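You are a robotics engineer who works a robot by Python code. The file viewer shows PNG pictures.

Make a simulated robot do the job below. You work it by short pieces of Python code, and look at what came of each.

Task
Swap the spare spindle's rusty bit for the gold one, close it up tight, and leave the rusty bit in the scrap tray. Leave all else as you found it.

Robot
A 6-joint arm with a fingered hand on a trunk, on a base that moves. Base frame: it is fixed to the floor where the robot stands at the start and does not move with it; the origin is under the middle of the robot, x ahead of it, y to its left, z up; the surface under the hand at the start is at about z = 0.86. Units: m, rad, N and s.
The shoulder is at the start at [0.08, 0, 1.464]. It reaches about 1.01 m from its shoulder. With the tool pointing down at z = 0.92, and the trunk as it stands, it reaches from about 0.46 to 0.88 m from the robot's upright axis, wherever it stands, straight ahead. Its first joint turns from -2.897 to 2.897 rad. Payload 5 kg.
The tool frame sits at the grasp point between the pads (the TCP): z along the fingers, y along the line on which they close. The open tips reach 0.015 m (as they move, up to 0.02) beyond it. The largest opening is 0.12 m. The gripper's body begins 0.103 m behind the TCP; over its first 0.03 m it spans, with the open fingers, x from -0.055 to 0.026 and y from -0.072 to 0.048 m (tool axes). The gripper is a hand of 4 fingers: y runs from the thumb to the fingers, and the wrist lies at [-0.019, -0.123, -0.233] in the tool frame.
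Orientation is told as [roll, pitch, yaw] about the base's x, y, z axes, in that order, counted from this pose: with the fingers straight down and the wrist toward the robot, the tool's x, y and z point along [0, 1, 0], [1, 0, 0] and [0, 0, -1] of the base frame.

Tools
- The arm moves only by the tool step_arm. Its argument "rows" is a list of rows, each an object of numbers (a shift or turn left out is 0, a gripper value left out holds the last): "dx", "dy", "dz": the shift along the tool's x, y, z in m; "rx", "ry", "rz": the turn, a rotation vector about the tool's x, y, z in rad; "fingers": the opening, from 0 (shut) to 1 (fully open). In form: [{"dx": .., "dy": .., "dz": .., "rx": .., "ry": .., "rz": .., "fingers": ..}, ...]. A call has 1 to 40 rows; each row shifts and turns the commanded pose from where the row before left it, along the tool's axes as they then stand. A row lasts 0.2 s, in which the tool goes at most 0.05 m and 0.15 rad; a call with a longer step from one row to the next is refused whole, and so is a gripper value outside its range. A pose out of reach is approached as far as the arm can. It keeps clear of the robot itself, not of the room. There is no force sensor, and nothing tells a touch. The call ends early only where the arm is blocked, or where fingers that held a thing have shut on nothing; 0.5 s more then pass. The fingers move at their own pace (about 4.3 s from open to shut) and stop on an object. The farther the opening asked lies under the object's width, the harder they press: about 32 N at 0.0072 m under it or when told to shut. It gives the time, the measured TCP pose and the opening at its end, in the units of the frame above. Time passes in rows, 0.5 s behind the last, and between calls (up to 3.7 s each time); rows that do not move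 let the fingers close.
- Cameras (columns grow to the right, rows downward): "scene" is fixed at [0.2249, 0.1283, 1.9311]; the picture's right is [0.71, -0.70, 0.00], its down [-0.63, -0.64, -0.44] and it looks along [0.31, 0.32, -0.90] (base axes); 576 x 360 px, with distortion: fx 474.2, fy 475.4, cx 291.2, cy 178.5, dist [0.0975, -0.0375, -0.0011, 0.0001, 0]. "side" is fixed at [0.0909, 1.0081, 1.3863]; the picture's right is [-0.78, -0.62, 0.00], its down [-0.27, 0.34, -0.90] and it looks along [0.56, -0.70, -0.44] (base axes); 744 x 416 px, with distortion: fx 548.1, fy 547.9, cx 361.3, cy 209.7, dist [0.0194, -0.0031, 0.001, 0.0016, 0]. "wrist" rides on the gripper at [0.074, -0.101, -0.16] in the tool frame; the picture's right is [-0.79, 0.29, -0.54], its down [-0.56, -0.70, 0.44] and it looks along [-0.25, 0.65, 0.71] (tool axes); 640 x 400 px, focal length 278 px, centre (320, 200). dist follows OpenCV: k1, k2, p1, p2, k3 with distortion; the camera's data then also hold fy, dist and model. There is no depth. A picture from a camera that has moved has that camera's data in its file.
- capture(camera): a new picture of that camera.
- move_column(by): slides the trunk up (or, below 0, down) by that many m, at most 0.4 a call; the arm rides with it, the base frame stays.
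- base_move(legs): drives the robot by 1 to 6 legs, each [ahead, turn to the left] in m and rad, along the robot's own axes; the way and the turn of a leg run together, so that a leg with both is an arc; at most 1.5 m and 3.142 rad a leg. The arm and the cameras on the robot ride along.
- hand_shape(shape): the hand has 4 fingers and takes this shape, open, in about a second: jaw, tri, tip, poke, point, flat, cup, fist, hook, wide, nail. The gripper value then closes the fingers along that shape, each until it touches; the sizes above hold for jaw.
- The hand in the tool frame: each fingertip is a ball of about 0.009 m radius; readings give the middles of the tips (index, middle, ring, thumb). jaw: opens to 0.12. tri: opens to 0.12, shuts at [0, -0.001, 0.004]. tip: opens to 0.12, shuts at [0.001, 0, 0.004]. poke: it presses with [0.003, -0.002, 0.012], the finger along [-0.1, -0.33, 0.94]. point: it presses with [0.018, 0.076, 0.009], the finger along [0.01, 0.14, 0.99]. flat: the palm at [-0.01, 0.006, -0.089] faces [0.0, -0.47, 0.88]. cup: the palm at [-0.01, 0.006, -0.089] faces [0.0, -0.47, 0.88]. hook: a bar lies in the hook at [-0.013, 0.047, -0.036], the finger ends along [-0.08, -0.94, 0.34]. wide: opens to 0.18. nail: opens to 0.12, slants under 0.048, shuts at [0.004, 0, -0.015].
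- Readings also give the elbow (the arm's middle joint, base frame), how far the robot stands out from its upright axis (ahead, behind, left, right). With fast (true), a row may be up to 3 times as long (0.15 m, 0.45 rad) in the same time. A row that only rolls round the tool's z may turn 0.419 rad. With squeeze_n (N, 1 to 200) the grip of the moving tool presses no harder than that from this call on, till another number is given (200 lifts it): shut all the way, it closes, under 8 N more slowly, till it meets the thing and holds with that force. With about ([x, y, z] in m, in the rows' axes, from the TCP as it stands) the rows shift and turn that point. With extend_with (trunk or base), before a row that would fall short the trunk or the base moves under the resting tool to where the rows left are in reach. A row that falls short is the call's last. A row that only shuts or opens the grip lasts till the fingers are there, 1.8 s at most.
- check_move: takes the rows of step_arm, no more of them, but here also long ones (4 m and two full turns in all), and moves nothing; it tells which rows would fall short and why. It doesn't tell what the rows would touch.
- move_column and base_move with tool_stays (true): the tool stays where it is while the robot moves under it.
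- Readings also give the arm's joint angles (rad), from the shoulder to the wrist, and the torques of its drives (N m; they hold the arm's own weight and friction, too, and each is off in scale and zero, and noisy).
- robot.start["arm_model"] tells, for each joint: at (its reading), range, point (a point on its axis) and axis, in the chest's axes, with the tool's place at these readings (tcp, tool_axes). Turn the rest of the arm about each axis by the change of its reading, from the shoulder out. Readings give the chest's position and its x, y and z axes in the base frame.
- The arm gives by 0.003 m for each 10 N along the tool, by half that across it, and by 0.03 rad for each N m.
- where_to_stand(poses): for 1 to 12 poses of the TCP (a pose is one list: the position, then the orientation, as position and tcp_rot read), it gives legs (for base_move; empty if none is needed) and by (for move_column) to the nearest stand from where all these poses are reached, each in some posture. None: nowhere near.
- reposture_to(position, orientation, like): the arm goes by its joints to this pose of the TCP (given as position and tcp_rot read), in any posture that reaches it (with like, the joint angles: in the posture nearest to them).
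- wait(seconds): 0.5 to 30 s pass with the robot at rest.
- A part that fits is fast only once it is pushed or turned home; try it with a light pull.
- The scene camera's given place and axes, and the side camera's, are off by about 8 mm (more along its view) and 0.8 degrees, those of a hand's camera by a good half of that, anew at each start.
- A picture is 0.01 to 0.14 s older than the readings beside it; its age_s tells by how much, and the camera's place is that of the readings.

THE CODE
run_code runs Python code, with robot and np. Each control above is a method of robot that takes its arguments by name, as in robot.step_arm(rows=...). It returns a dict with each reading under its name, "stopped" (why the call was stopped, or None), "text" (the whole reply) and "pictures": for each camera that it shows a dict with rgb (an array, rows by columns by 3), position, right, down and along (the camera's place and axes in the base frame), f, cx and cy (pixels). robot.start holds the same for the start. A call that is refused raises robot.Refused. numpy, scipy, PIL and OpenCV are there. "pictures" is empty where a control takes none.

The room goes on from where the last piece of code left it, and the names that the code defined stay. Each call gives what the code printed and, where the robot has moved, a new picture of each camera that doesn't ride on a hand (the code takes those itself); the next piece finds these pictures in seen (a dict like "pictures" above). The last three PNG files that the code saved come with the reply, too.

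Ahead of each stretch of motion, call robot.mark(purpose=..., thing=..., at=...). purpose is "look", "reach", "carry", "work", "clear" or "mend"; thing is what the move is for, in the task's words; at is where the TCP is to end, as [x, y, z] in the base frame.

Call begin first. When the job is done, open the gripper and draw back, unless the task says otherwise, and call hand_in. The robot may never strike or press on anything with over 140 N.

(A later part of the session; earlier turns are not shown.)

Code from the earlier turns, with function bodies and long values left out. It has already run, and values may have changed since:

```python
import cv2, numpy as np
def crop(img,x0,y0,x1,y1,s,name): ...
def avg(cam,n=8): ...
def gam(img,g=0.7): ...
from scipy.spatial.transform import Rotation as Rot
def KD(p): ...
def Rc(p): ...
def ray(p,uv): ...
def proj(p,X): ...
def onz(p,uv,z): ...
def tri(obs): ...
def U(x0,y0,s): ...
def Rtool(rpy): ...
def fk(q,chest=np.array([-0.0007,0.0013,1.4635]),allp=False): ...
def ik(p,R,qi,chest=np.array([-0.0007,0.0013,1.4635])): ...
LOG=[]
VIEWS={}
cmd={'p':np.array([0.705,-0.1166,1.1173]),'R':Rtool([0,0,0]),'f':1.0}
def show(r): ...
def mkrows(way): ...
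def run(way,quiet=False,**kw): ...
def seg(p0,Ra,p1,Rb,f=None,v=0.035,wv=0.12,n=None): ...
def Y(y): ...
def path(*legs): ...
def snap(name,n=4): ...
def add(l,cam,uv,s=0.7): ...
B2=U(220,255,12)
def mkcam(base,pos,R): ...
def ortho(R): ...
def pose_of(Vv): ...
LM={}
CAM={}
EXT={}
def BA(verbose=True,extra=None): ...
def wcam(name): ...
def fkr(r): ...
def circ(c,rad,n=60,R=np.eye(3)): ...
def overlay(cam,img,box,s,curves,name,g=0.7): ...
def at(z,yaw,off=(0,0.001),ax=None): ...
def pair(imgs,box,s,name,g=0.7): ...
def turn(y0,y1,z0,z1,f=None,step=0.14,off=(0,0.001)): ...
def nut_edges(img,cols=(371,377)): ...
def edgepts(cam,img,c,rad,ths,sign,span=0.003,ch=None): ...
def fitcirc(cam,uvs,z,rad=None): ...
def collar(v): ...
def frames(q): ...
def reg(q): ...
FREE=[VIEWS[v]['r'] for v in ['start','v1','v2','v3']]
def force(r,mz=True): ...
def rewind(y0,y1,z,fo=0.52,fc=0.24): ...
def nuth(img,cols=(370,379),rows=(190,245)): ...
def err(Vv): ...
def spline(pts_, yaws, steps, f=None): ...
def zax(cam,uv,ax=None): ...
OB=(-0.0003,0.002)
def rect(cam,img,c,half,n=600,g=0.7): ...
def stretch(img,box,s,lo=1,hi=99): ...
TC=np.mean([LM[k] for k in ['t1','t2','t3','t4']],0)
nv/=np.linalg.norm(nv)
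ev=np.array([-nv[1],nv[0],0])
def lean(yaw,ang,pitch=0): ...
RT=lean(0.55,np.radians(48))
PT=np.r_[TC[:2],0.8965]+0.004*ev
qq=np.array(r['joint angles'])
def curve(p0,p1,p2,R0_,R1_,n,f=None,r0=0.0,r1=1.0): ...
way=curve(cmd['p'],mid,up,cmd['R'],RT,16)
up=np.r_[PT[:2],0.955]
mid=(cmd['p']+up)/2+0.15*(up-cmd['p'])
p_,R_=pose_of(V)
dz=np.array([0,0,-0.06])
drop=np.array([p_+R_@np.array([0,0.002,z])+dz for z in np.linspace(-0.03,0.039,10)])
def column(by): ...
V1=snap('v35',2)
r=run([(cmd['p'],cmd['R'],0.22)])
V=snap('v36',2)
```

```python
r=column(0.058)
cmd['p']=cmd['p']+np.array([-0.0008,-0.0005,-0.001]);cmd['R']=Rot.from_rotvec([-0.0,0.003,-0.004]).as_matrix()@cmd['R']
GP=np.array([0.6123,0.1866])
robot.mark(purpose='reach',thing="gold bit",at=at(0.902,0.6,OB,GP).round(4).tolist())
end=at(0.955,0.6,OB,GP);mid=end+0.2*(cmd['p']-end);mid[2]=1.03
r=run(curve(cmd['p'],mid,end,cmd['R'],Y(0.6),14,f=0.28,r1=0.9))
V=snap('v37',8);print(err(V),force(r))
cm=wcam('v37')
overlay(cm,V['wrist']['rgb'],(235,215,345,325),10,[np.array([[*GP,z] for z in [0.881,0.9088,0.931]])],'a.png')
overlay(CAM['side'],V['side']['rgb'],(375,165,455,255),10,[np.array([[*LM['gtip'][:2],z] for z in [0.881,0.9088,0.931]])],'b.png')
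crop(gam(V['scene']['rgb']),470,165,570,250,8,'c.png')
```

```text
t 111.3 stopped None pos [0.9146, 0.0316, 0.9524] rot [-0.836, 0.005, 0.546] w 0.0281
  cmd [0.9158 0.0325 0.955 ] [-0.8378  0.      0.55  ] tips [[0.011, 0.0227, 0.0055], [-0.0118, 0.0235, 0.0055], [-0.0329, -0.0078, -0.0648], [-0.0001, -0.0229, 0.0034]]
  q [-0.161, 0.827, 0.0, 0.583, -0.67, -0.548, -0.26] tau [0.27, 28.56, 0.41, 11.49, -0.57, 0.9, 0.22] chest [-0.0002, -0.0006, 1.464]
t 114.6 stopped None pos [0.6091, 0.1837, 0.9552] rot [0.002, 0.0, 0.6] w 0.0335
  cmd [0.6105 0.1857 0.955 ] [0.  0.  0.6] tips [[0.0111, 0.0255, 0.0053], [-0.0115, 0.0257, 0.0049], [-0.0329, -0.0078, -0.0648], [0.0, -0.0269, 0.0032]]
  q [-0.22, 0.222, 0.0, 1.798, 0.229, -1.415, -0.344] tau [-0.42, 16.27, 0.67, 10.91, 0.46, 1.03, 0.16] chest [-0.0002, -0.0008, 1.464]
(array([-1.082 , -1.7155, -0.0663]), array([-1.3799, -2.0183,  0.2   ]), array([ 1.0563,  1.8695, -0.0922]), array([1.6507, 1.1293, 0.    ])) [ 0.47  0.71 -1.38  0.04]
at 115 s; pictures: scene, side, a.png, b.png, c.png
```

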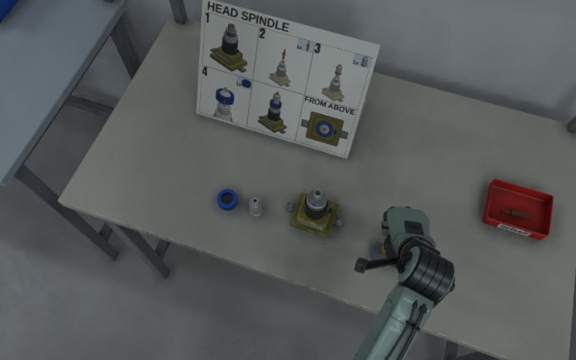

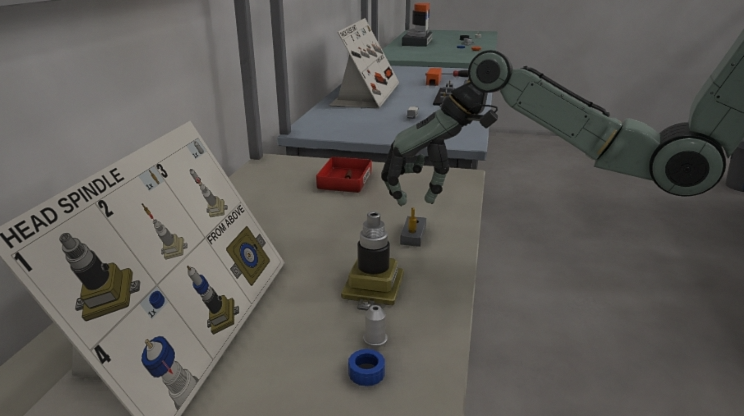

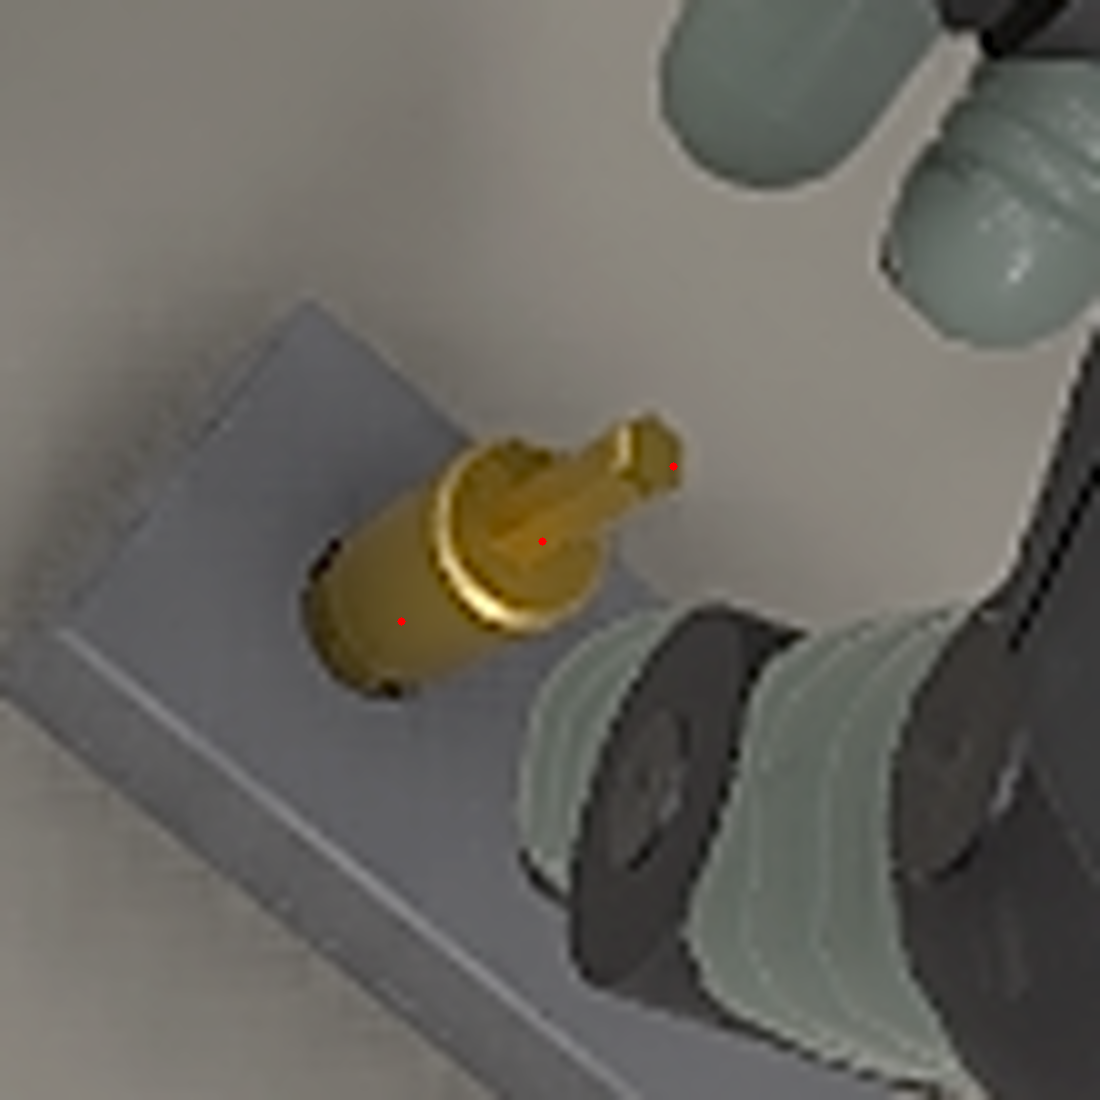

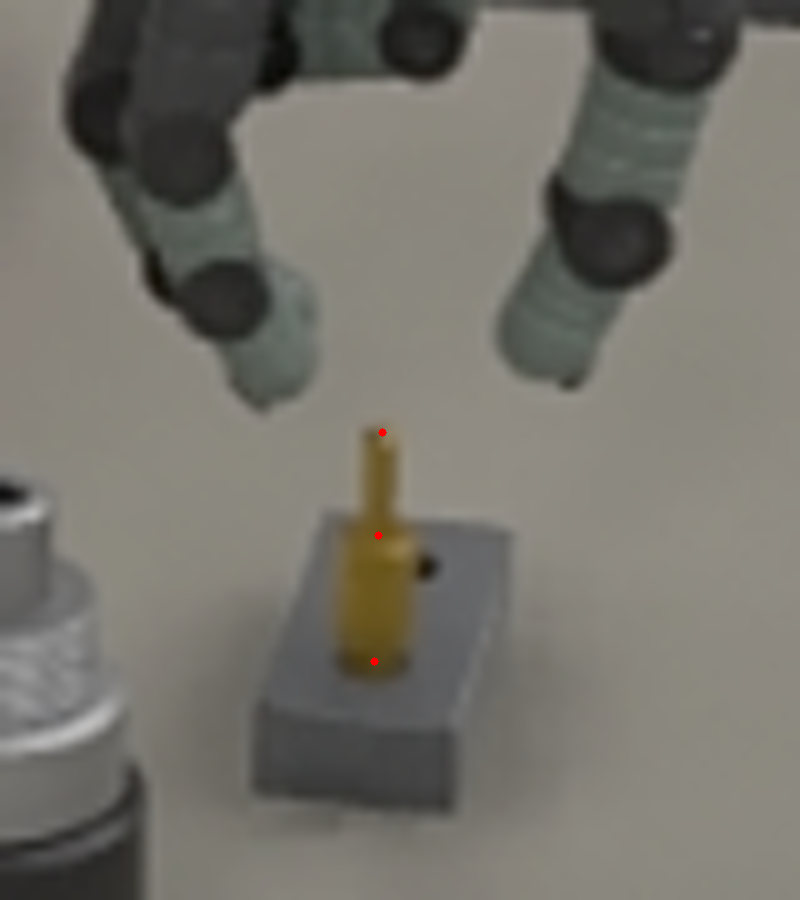

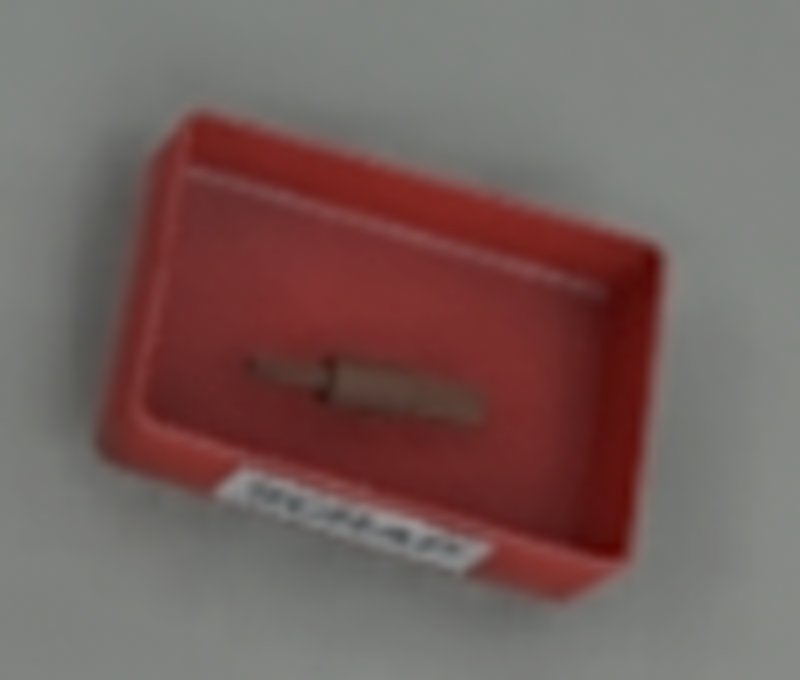

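```python
FREE.append(V['r'])
H=U(235,215,10)
def resync(V,g=1.0):
    e=err(V);cmd['p']=cmd['p']+g*(e[0]+e[1])/2000;cmd['R']=Rot.from_rotvec(g*0.7*(e[2]+e[3])/2000).as_matrix()@cmd['R'];V['cmd']=dict(cmd)
resync(V);cm=wcam('v37')
print(onz(cm,H(524,533),0.908),onz(cm,H(655,453),0.9305),onz(cm,H(385,612),0.881))
print(tri([(cm,H(655,453)),(CAM['v1'],B2(648,490))]),tri([(cm,H(524,533)),(CAM['v1'],B2(562,532))]))
c30=wcam('v30');H30=U(308,233,20)
print('rusty',onz(c30,H30(1132-840,400),1.0242),onz(c30,H30(1515-840,172),1.0468),pose_of(VIEWS['v30'])[0])
GP=onz(cm,H(524,533),0.908)[:2]
r=run(path(dict(p=at(0.915,0.7,OB,GP),yaw=0.7,v=0.014),dict(p=at(0.9012,0.7,OB,GP),v=0.007)))
V=snap('v38',8);print(err(V),force(r))
pair([VIEWS['v30']['wrist']['rgb'],V['wrist']['rgb']],(280,215,355,290),11,'a.png')
crop(gam(V['side']['rgb']),375,175,455,255,10,'b.png')
```

```text
[0.6112 0.1873 0.908 ] [0.6113 0.1875 0.9305] [0.6109 0.1874 0.881 ]
(array([0.6127, 0.1873, 0.929 ]), [0.0004, 0.0004]) (array([0.6126, 0.1871, 0.9062]), [0.0003, 0.0003])
rusty [0.573  0.3648 1.0242] [0.573  0.3652 1.0468] [0.5728 0.3644 1.0178]
t 116.1 stopped None pos [0.6086, 0.1865, 0.9001] rot [0.002, 0.002, 0.696] w 0.0335
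  cmd [0.6095 0.1862 0.9012] [0.  0.  0.7] tips [[0.0111, 0.0255, 0.0053], [-0.0115, 0.0257, 0.0049], [-0.0329, -0.0078, -0.0648], [0.0, -0.0269, 0.0032]]
  q [-0.204, 0.206, 0.0, 1.656, 0.3, -1.293, -0.49] tau [-0.15, 16.12, 0.39, 11.36, 0.49, 0.94, 0.22] chest [-0.0001, -0.0006, 1.464]
(array([-0.5093,  0.0326, -0.9033]), array([-0.8715,  0.2984, -1.1   ]), array([-1.4594,  4.4268, -3.277 ]), array([ 0.2469,  2.8176, -4.002 ])) [ 0.27  0.21 -0.96 -0.06]
at 116 s; pictures: scene, side, a.png, b.png
```

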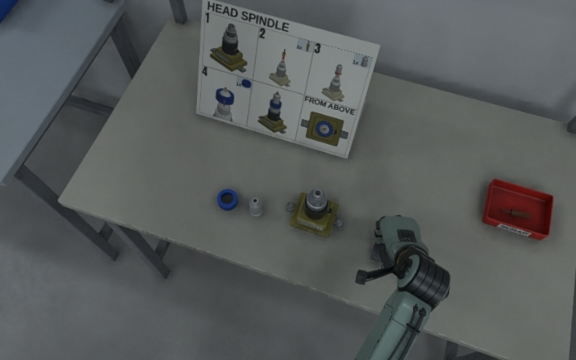

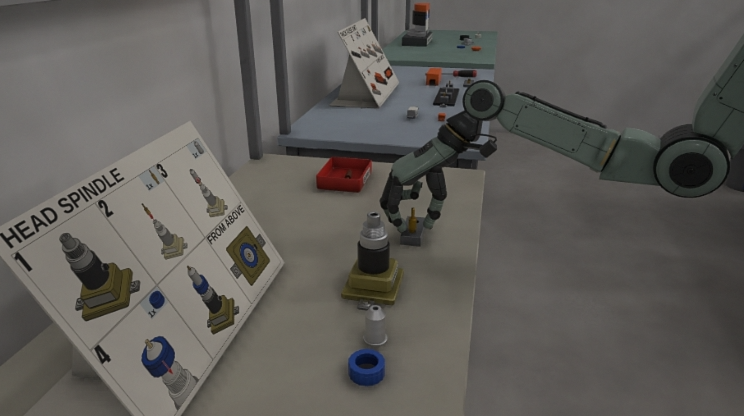

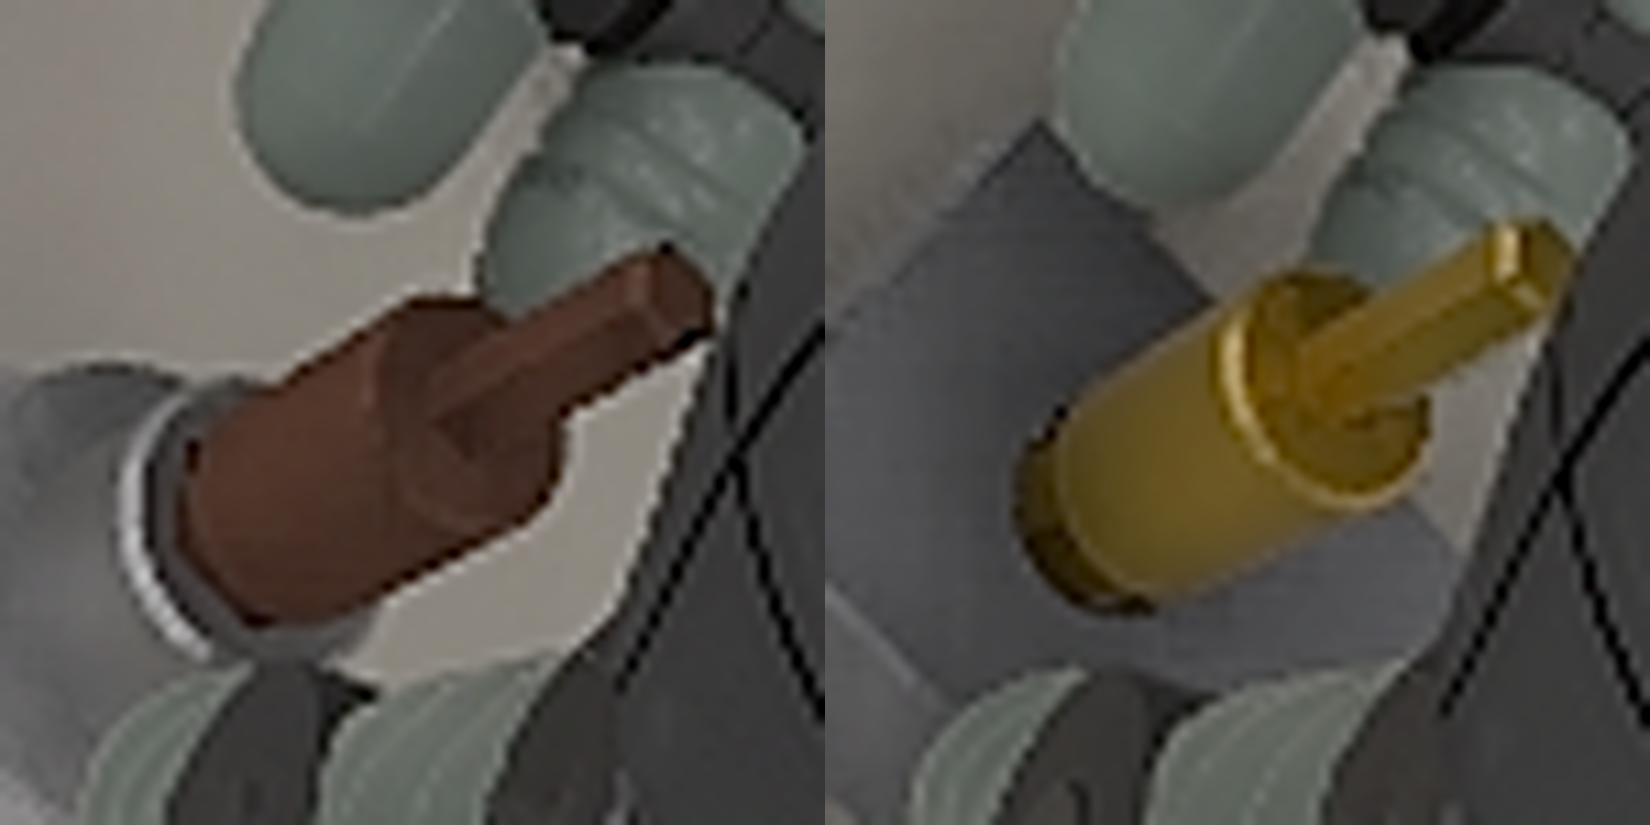

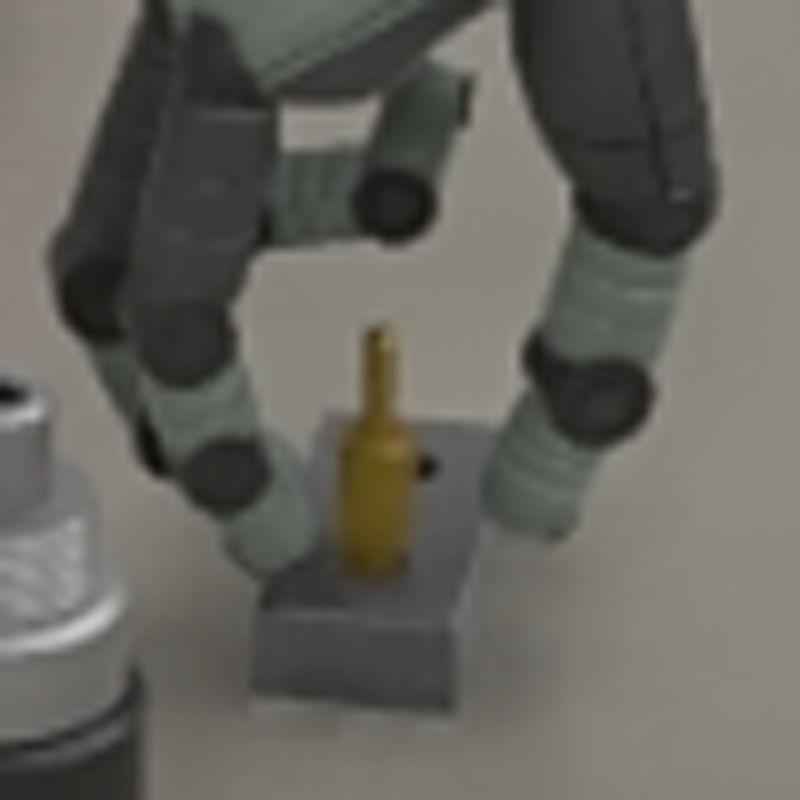

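```python
FREE.append(V['r']);resync(V,0.8)
OB=(-0.0003,0.0014)
pp=at(0.9012,0.7,OB,GP)
r=run([(pp,Y(0.7),0.22),(pp,Y(0.7),0.0)],squeeze_n=12)
V1=snap('v39',4);print(err(V1),force(r))
robot.mark(purpose='carry',thing="gold bit",at=at(1.017,0.7,OB).round(4).tolist())
r=run(path(dict(p=at(0.906,0.7,OB,GP),n=1),dict(p=at(0.932,0.7,OB,GP),v=0.007)))
V=snap('v40',6);print(err(V),force(r))
pair([VIEWS['v33']['wrist']['rgb'],V1['wrist']['rgb'],V['wrist']['rgb']],(275,220,355,295),8,'a.png')
pair([V1['side']['rgb'],V['side']['rgb']],(375,165,455,255),9,'b.png')
```

```text
t 118.4 stopped None pos [0.6101, 0.1865, 0.901] rot [-0.006, 0.002, 0.704] w 0.0072
  cmd [0.6099 0.1866 0.9012] [0.  0.  0.7] tips [[0.0107, 0.0097, 0.0041], [-0.0106, 0.0126, 0.0048], [-0.0336, -0.008, -0.0709], [0.0002, -0.0151, 0.0037]]
  q [-0.206, 0.208, 0.0, 1.658, 0.297, -1.292, -0.499] tau [0.11, 16.19, 0.52, 11.4, 0.7, 0.95, 0.18] chest [-0.0003, -0.0007, 1.464]
(array([ 0.6935, -0.0602,  0.8634]), array([ 0.1696, -0.0881, -0.2   ]), array([-7.3234, -4.4684,  4.7575]), array([-5.8728, -2.3474,  4.006 ])) [-0.05  0.08 -0.26 -0.01]
t 119.8 stopped None pos [0.61, 0.1863, 0.9327] rot [-0.007, 0.002, 0.704] w 0.0077
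  cmd [0.6099 0.1866 0.932 ] [0.  0.  0.7] tips [[0.0107, 0.0097, 0.0041], [-0.0109, 0.0106, 0.0054], [-0.0339, -0.0046, -0.0779], [0.0002, -0.0151, 0.0037]]
  q [-0.206, 0.225, 0.0, 1.728, 0.291, -1.375, -0.473] tau [0.08, 17.54, 0.55, 11.17, 0.63, 0.85, 0.22] chest [-0.0003, -0.0006, 1.464]
(array([ 0.7207, -0.0267,  1.232 ]), array([ 0.0696, -0.2881,  0.7   ]), array([-7.1244, -4.6735,  4.6672]), array([-6.6364, -2.9931,  4.007 ])) [-0.31 -0.12  0.71 -0.03]
at 120 s; pictures: scene, side, a.png, b.png
```

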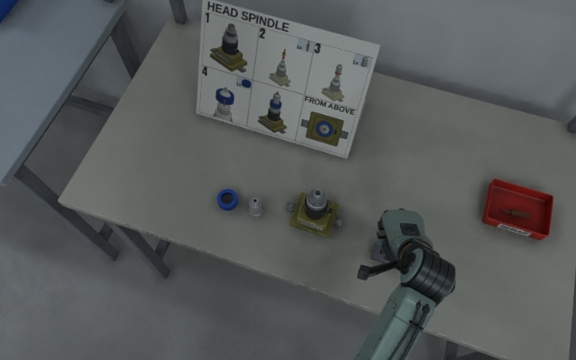

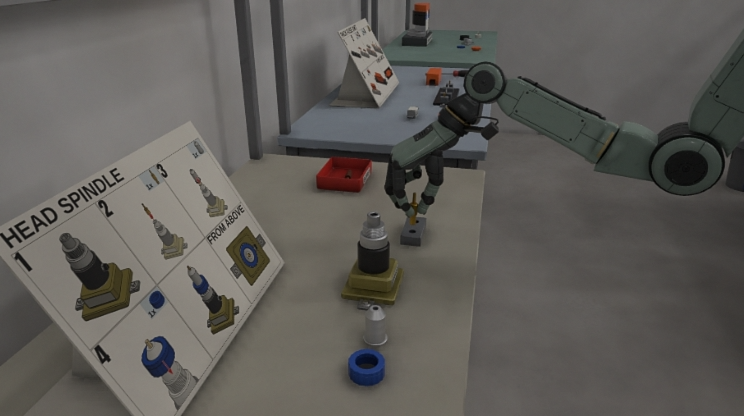

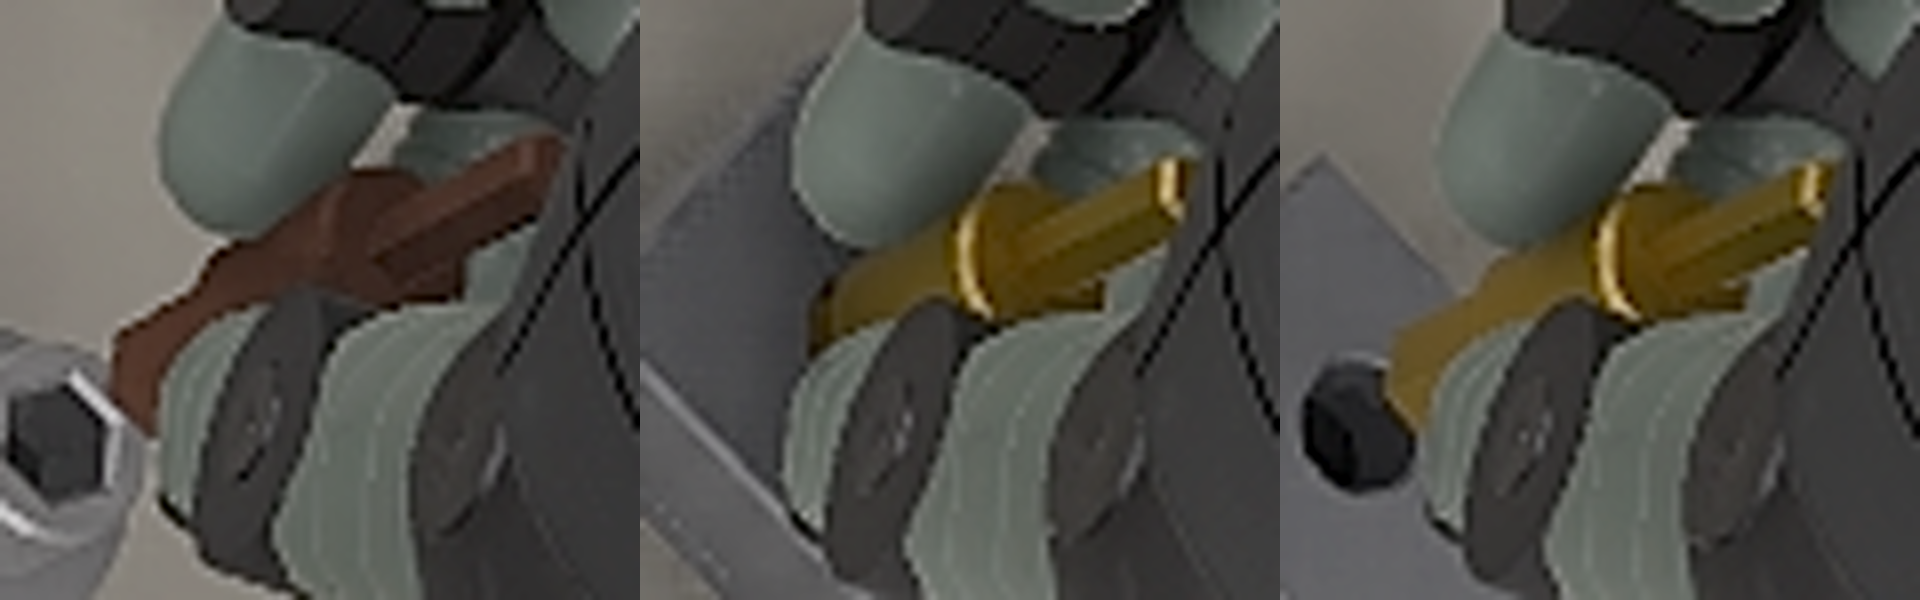

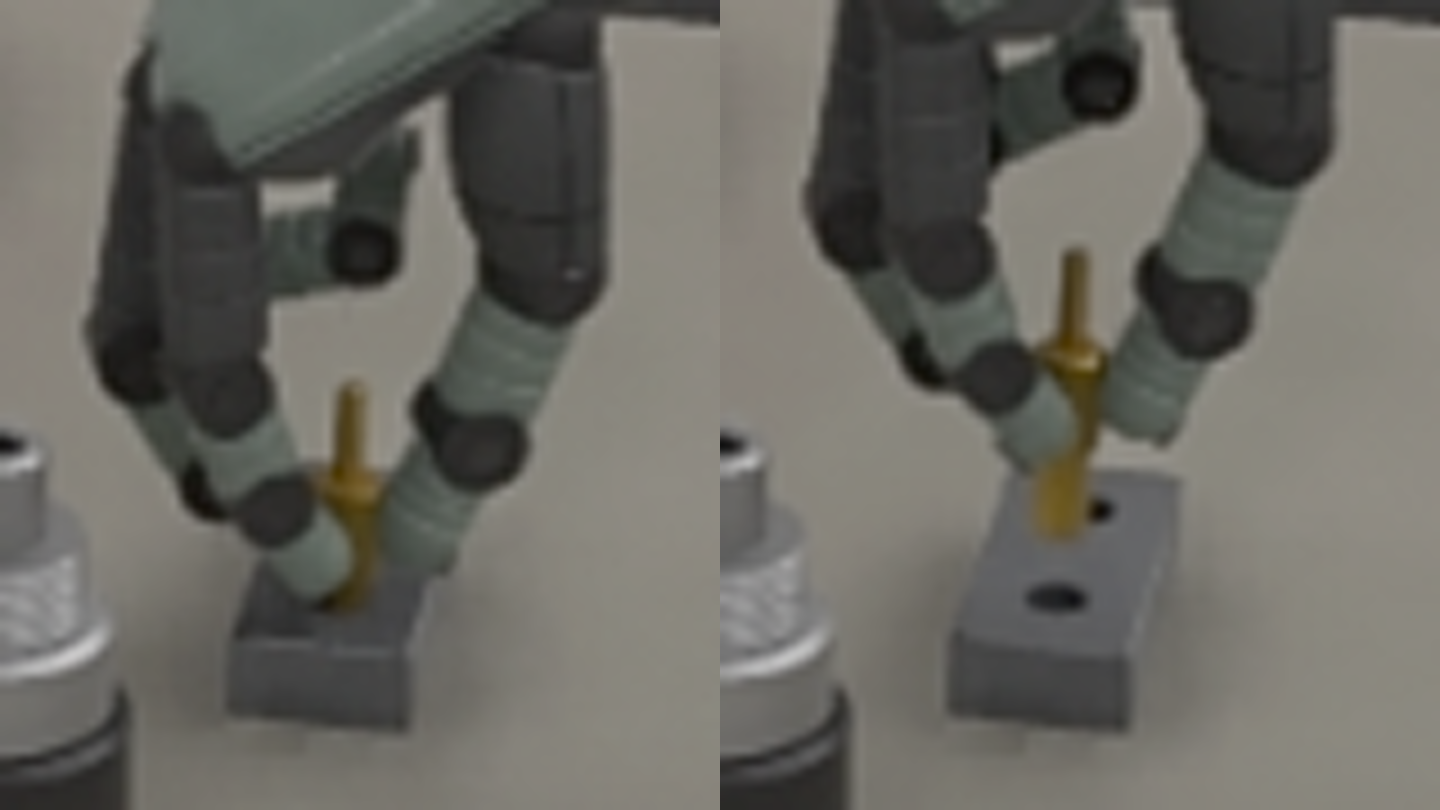

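```python
resync(V,0.5)
OB=(-0.0003,0.001)
end=at(1.042,0.7,OB)
way=spline([cmd['p'],np.r_[cmd['p'][:2],1.062],at(1.068,0.7,OB),end],(0.7,0.7),dict(r=[(0.12,0.11),(0.04,0.018)],v=(0.012,0.035,0.005)))
r=run(way)
V=snap('v41',10);print(err(V),force(r));collar('v41')
pair([VIEWS['v33']['wrist']['rgb'],V['wrist']['rgb']],(265,220,355,300),10,'a.png')
pair([VIEWS['v33']['side']['rgb'],V['side']['rgb']],(350,155,400,235),14,'b.png')
```

```text
t 122.9 stopped None pos [0.5722, 0.3665, 1.0409] rot [0.0, -0.003, 0.703] w 0.0062
  cmd [0.5726 0.365  1.042 ] [0.  0.  0.7] tips [[0.0107, 0.0098, 0.0049], [-0.0113, 0.0112, 0.0052], [-0.0339, -0.0046, -0.0779], [0.0011, -0.0139, 0.0021]]
  q [-0.583, 0.401, 0.0, 1.803, 0.073, -1.559, -0.098] tau [0.07, 20.13, 0.46, 11.25, 0.02, 1.24, 0.25] chest [-0.0002, -0.0004, 1.464]
(array([-0.897 ,  0.4134, -0.5617]), array([-0.4419,  1.5148, -1.1   ]), array([ 1.6359, -2.4037,  4.5023]), array([ 1.9361, -2.2916,  3.    ])) [-0.14 -0.29  1.22 -0.07]
v41 [0.5722 0.3656 1.0414] 25 (array([0.5733, 0.3657, 0.0233]), np.float64(0.0001127284789904062)) (array([0.5727, 0.3657]), np.float64(0.00013303510968520798))
at 123 s; pictures: scene, side, a.png, b.png
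```

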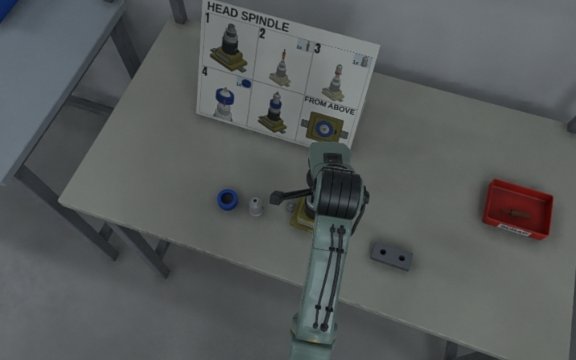

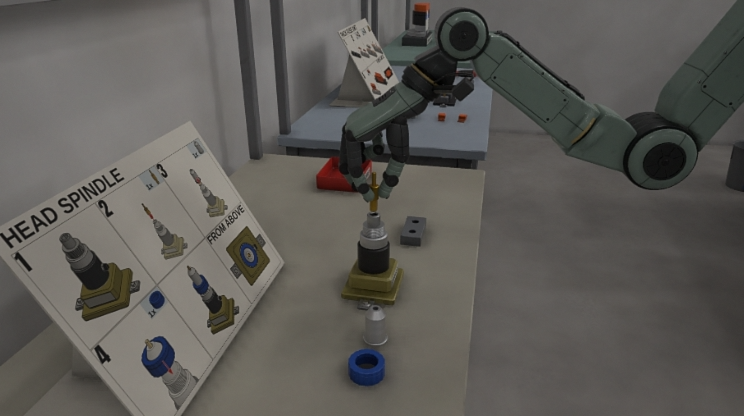

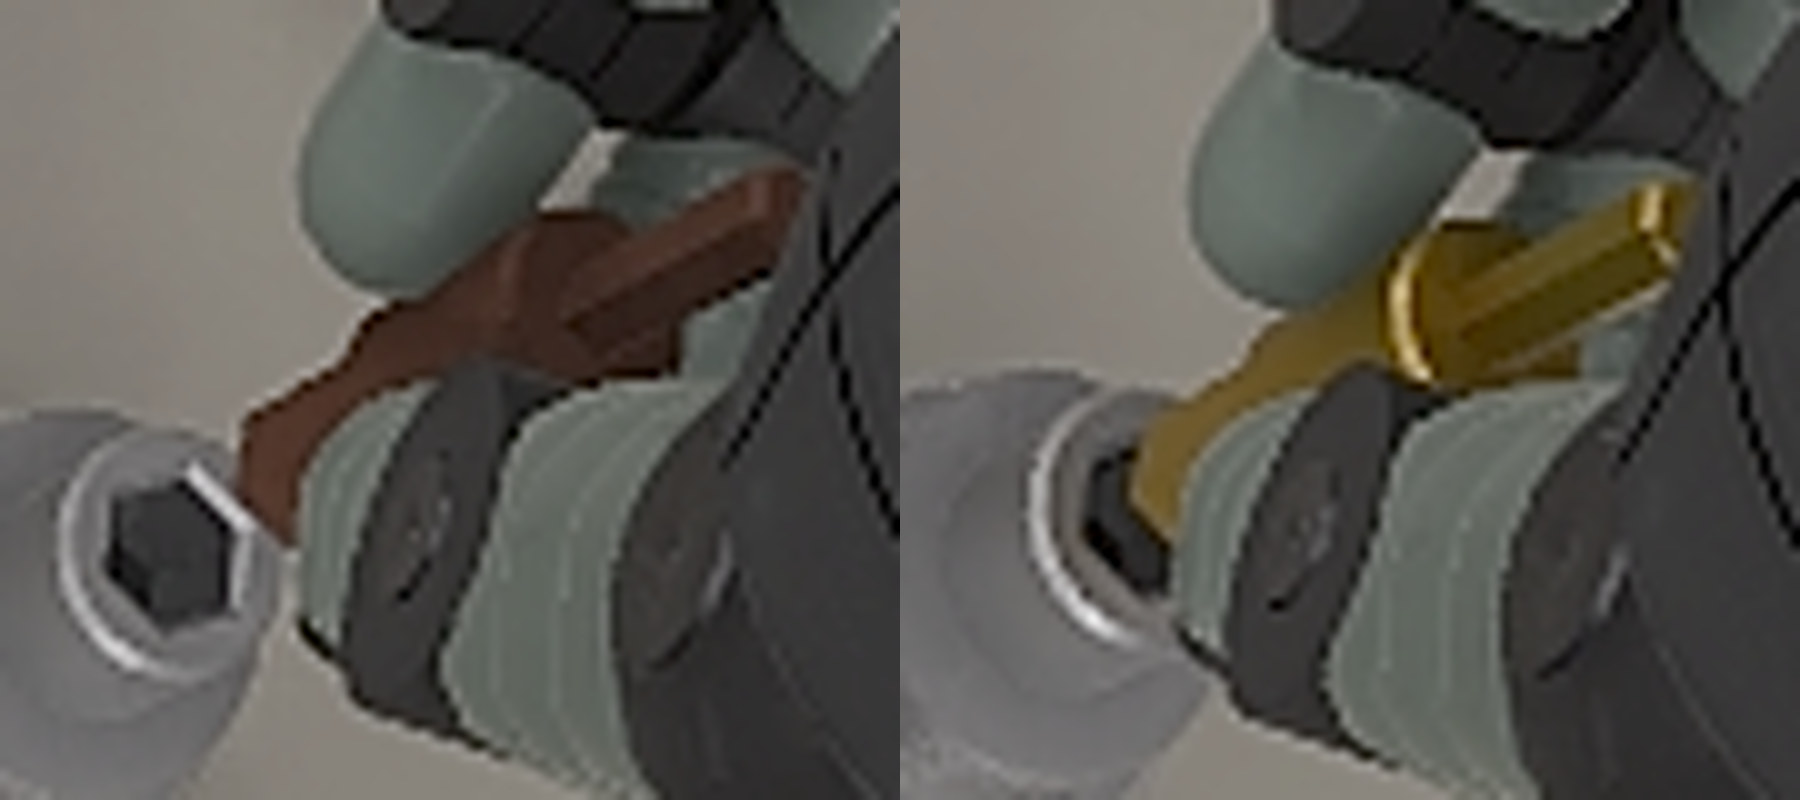

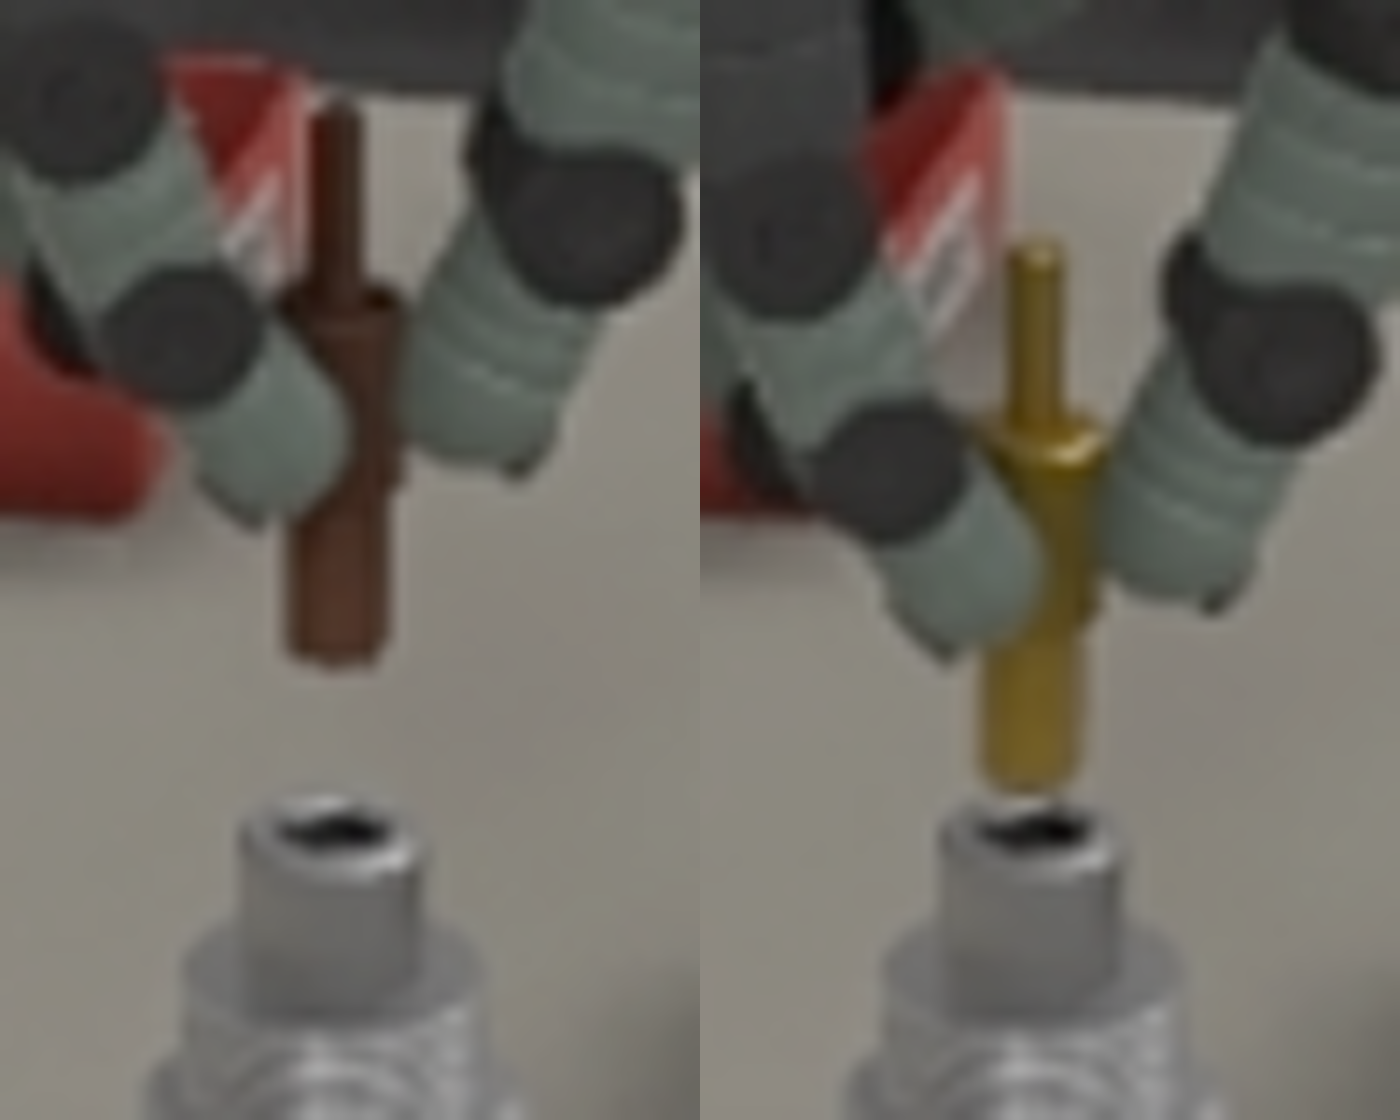

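```python
FREE.append(V['r'])
r=run(path(dict(p=cmd['p']-[0,0,0.011],n=3)))
V1=snap('v42',4);F=force(r);print(err(V1),F)
pair([V['wrist']['rgb'],V1['wrist']['rgb']],(265,220,355,300),9,'a.png')
pair([V['side']['rgb'],V1['side']['rgb']],(350,155,400,235),12,'b.png')
```

```text
t 123.8 stopped None pos [0.5722, 0.3667, 1.031] rot [0.0, -0.003, 0.703] w 0.0068
  cmd [0.5726 0.365  1.031 ] [0.  0.  0.7] tips [[0.0114, 0.009, 0.0052], [-0.0117, 0.0108, 0.0041], [-0.0339, -0.0046, -0.0779], [0.0011, -0.0139, 0.0021]]
  q [-0.583, 0.389, 0.0, 1.787, 0.072, -1.531, -0.099] tau [0.19, 20.05, 0.38, 11.23, 0.15, 1.23, 0.17] chest [-0.0003, -0.0006, 1.464]
(array([-0.4713,  0.4208, -0.2578]), array([-0.4419,  1.7148, -0.    ]), array([ 1.4376, -2.5325,  3.066 ]), array([ 1.9361, -2.2916,  3.    ])) [-0.01 -0.3   0.99  0.03]
at 124 s; pictures: scene, side, a.png, b.png
```

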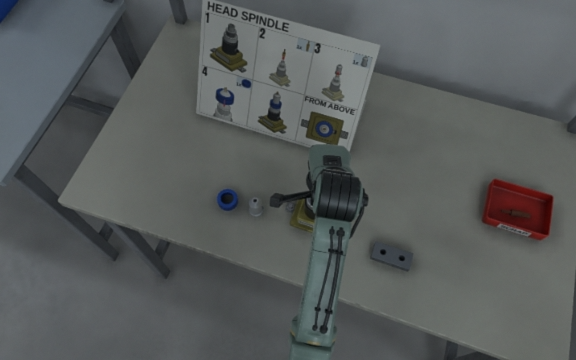

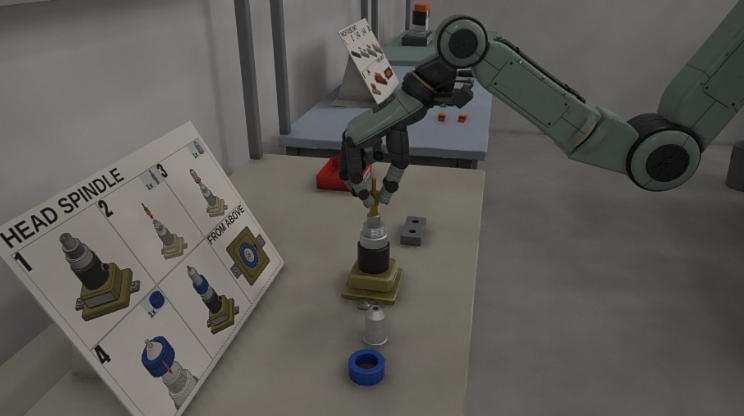

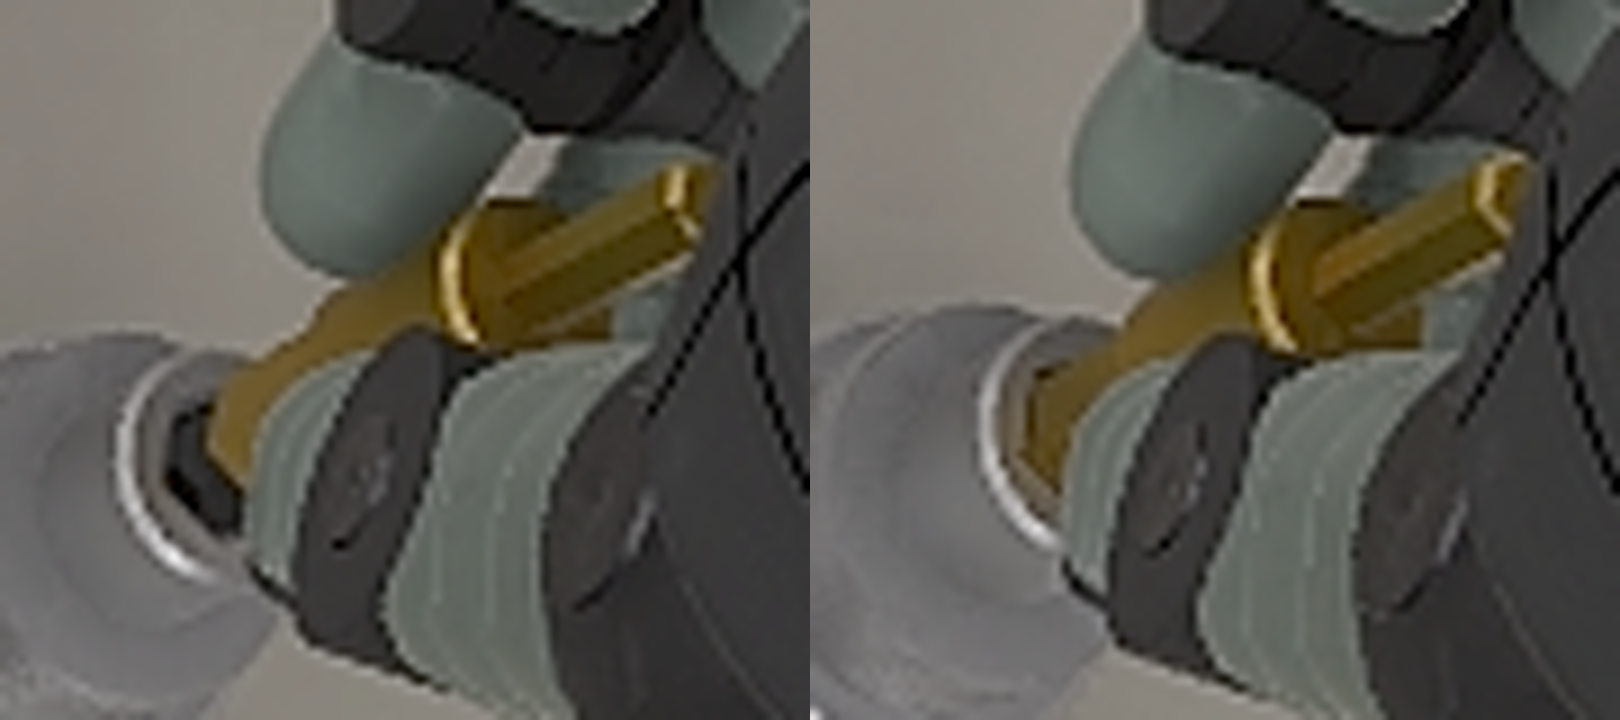

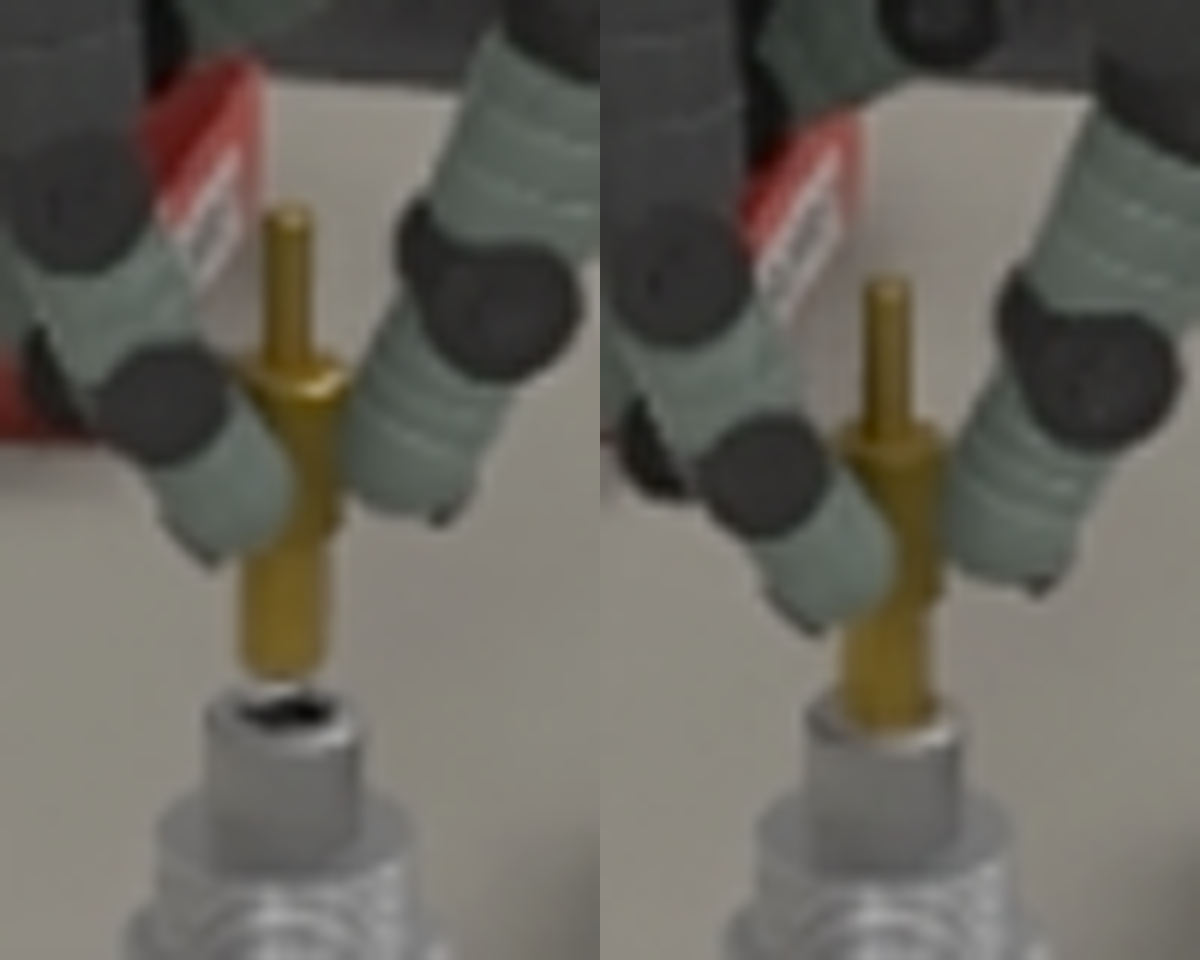

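```python
robot.mark(purpose='work',thing="gold bit",at=(cmd['p']-[0,0,0.0155]).round(4).tolist())
r=run(path(dict(p=cmd['p']-[0,0,0.012],n=3),dict(p=cmd['p']-[0,0,0.0155],n=2)))
V=snap('v43',6);F=force(r);print(err(V),F)
pair([VIEWS['v31']['wrist']['rgb'],V['wrist']['rgb']],(265,220,355,300),9,'a.png')
pair([VIEWS['v31']['side']['rgb'],V['side']['rgb']],(350,165,400,235),13,'b.png')
```

```text
t 125.1 stopped None pos [0.5718, 0.3652, 1.0167] rot [0.0, -0.003, 0.703] w 0.0069
  cmd [0.5726 0.365  1.0155] [0.  0.  0.7] tips [[0.0114, 0.009, 0.0052], [-0.0117, 0.0108, 0.0041], [-0.0339, -0.0046, -0.0779], [0.0011, -0.0139, 0.0021]]
  q [-0.583, 0.372, 0.0, 1.768, 0.073, -1.492, -0.103] tau [0.04, 18.91, 0.48, 10.68, 0.11, 1.02, 0.22] chest [-0.0004, -0.0006, 1.464]
(array([-0.4525,  0.6312,  1.4868]), array([-0.8419,  0.2148,  1.2   ]), array([ 3.1867, -5.1963,  4.4499]), array([ 1.9361, -2.2916,  3.    ])) [-0.22 -0.11 -0.62 -0.04]
at 125 s; pictures: scene, side, a.png, b.png
```

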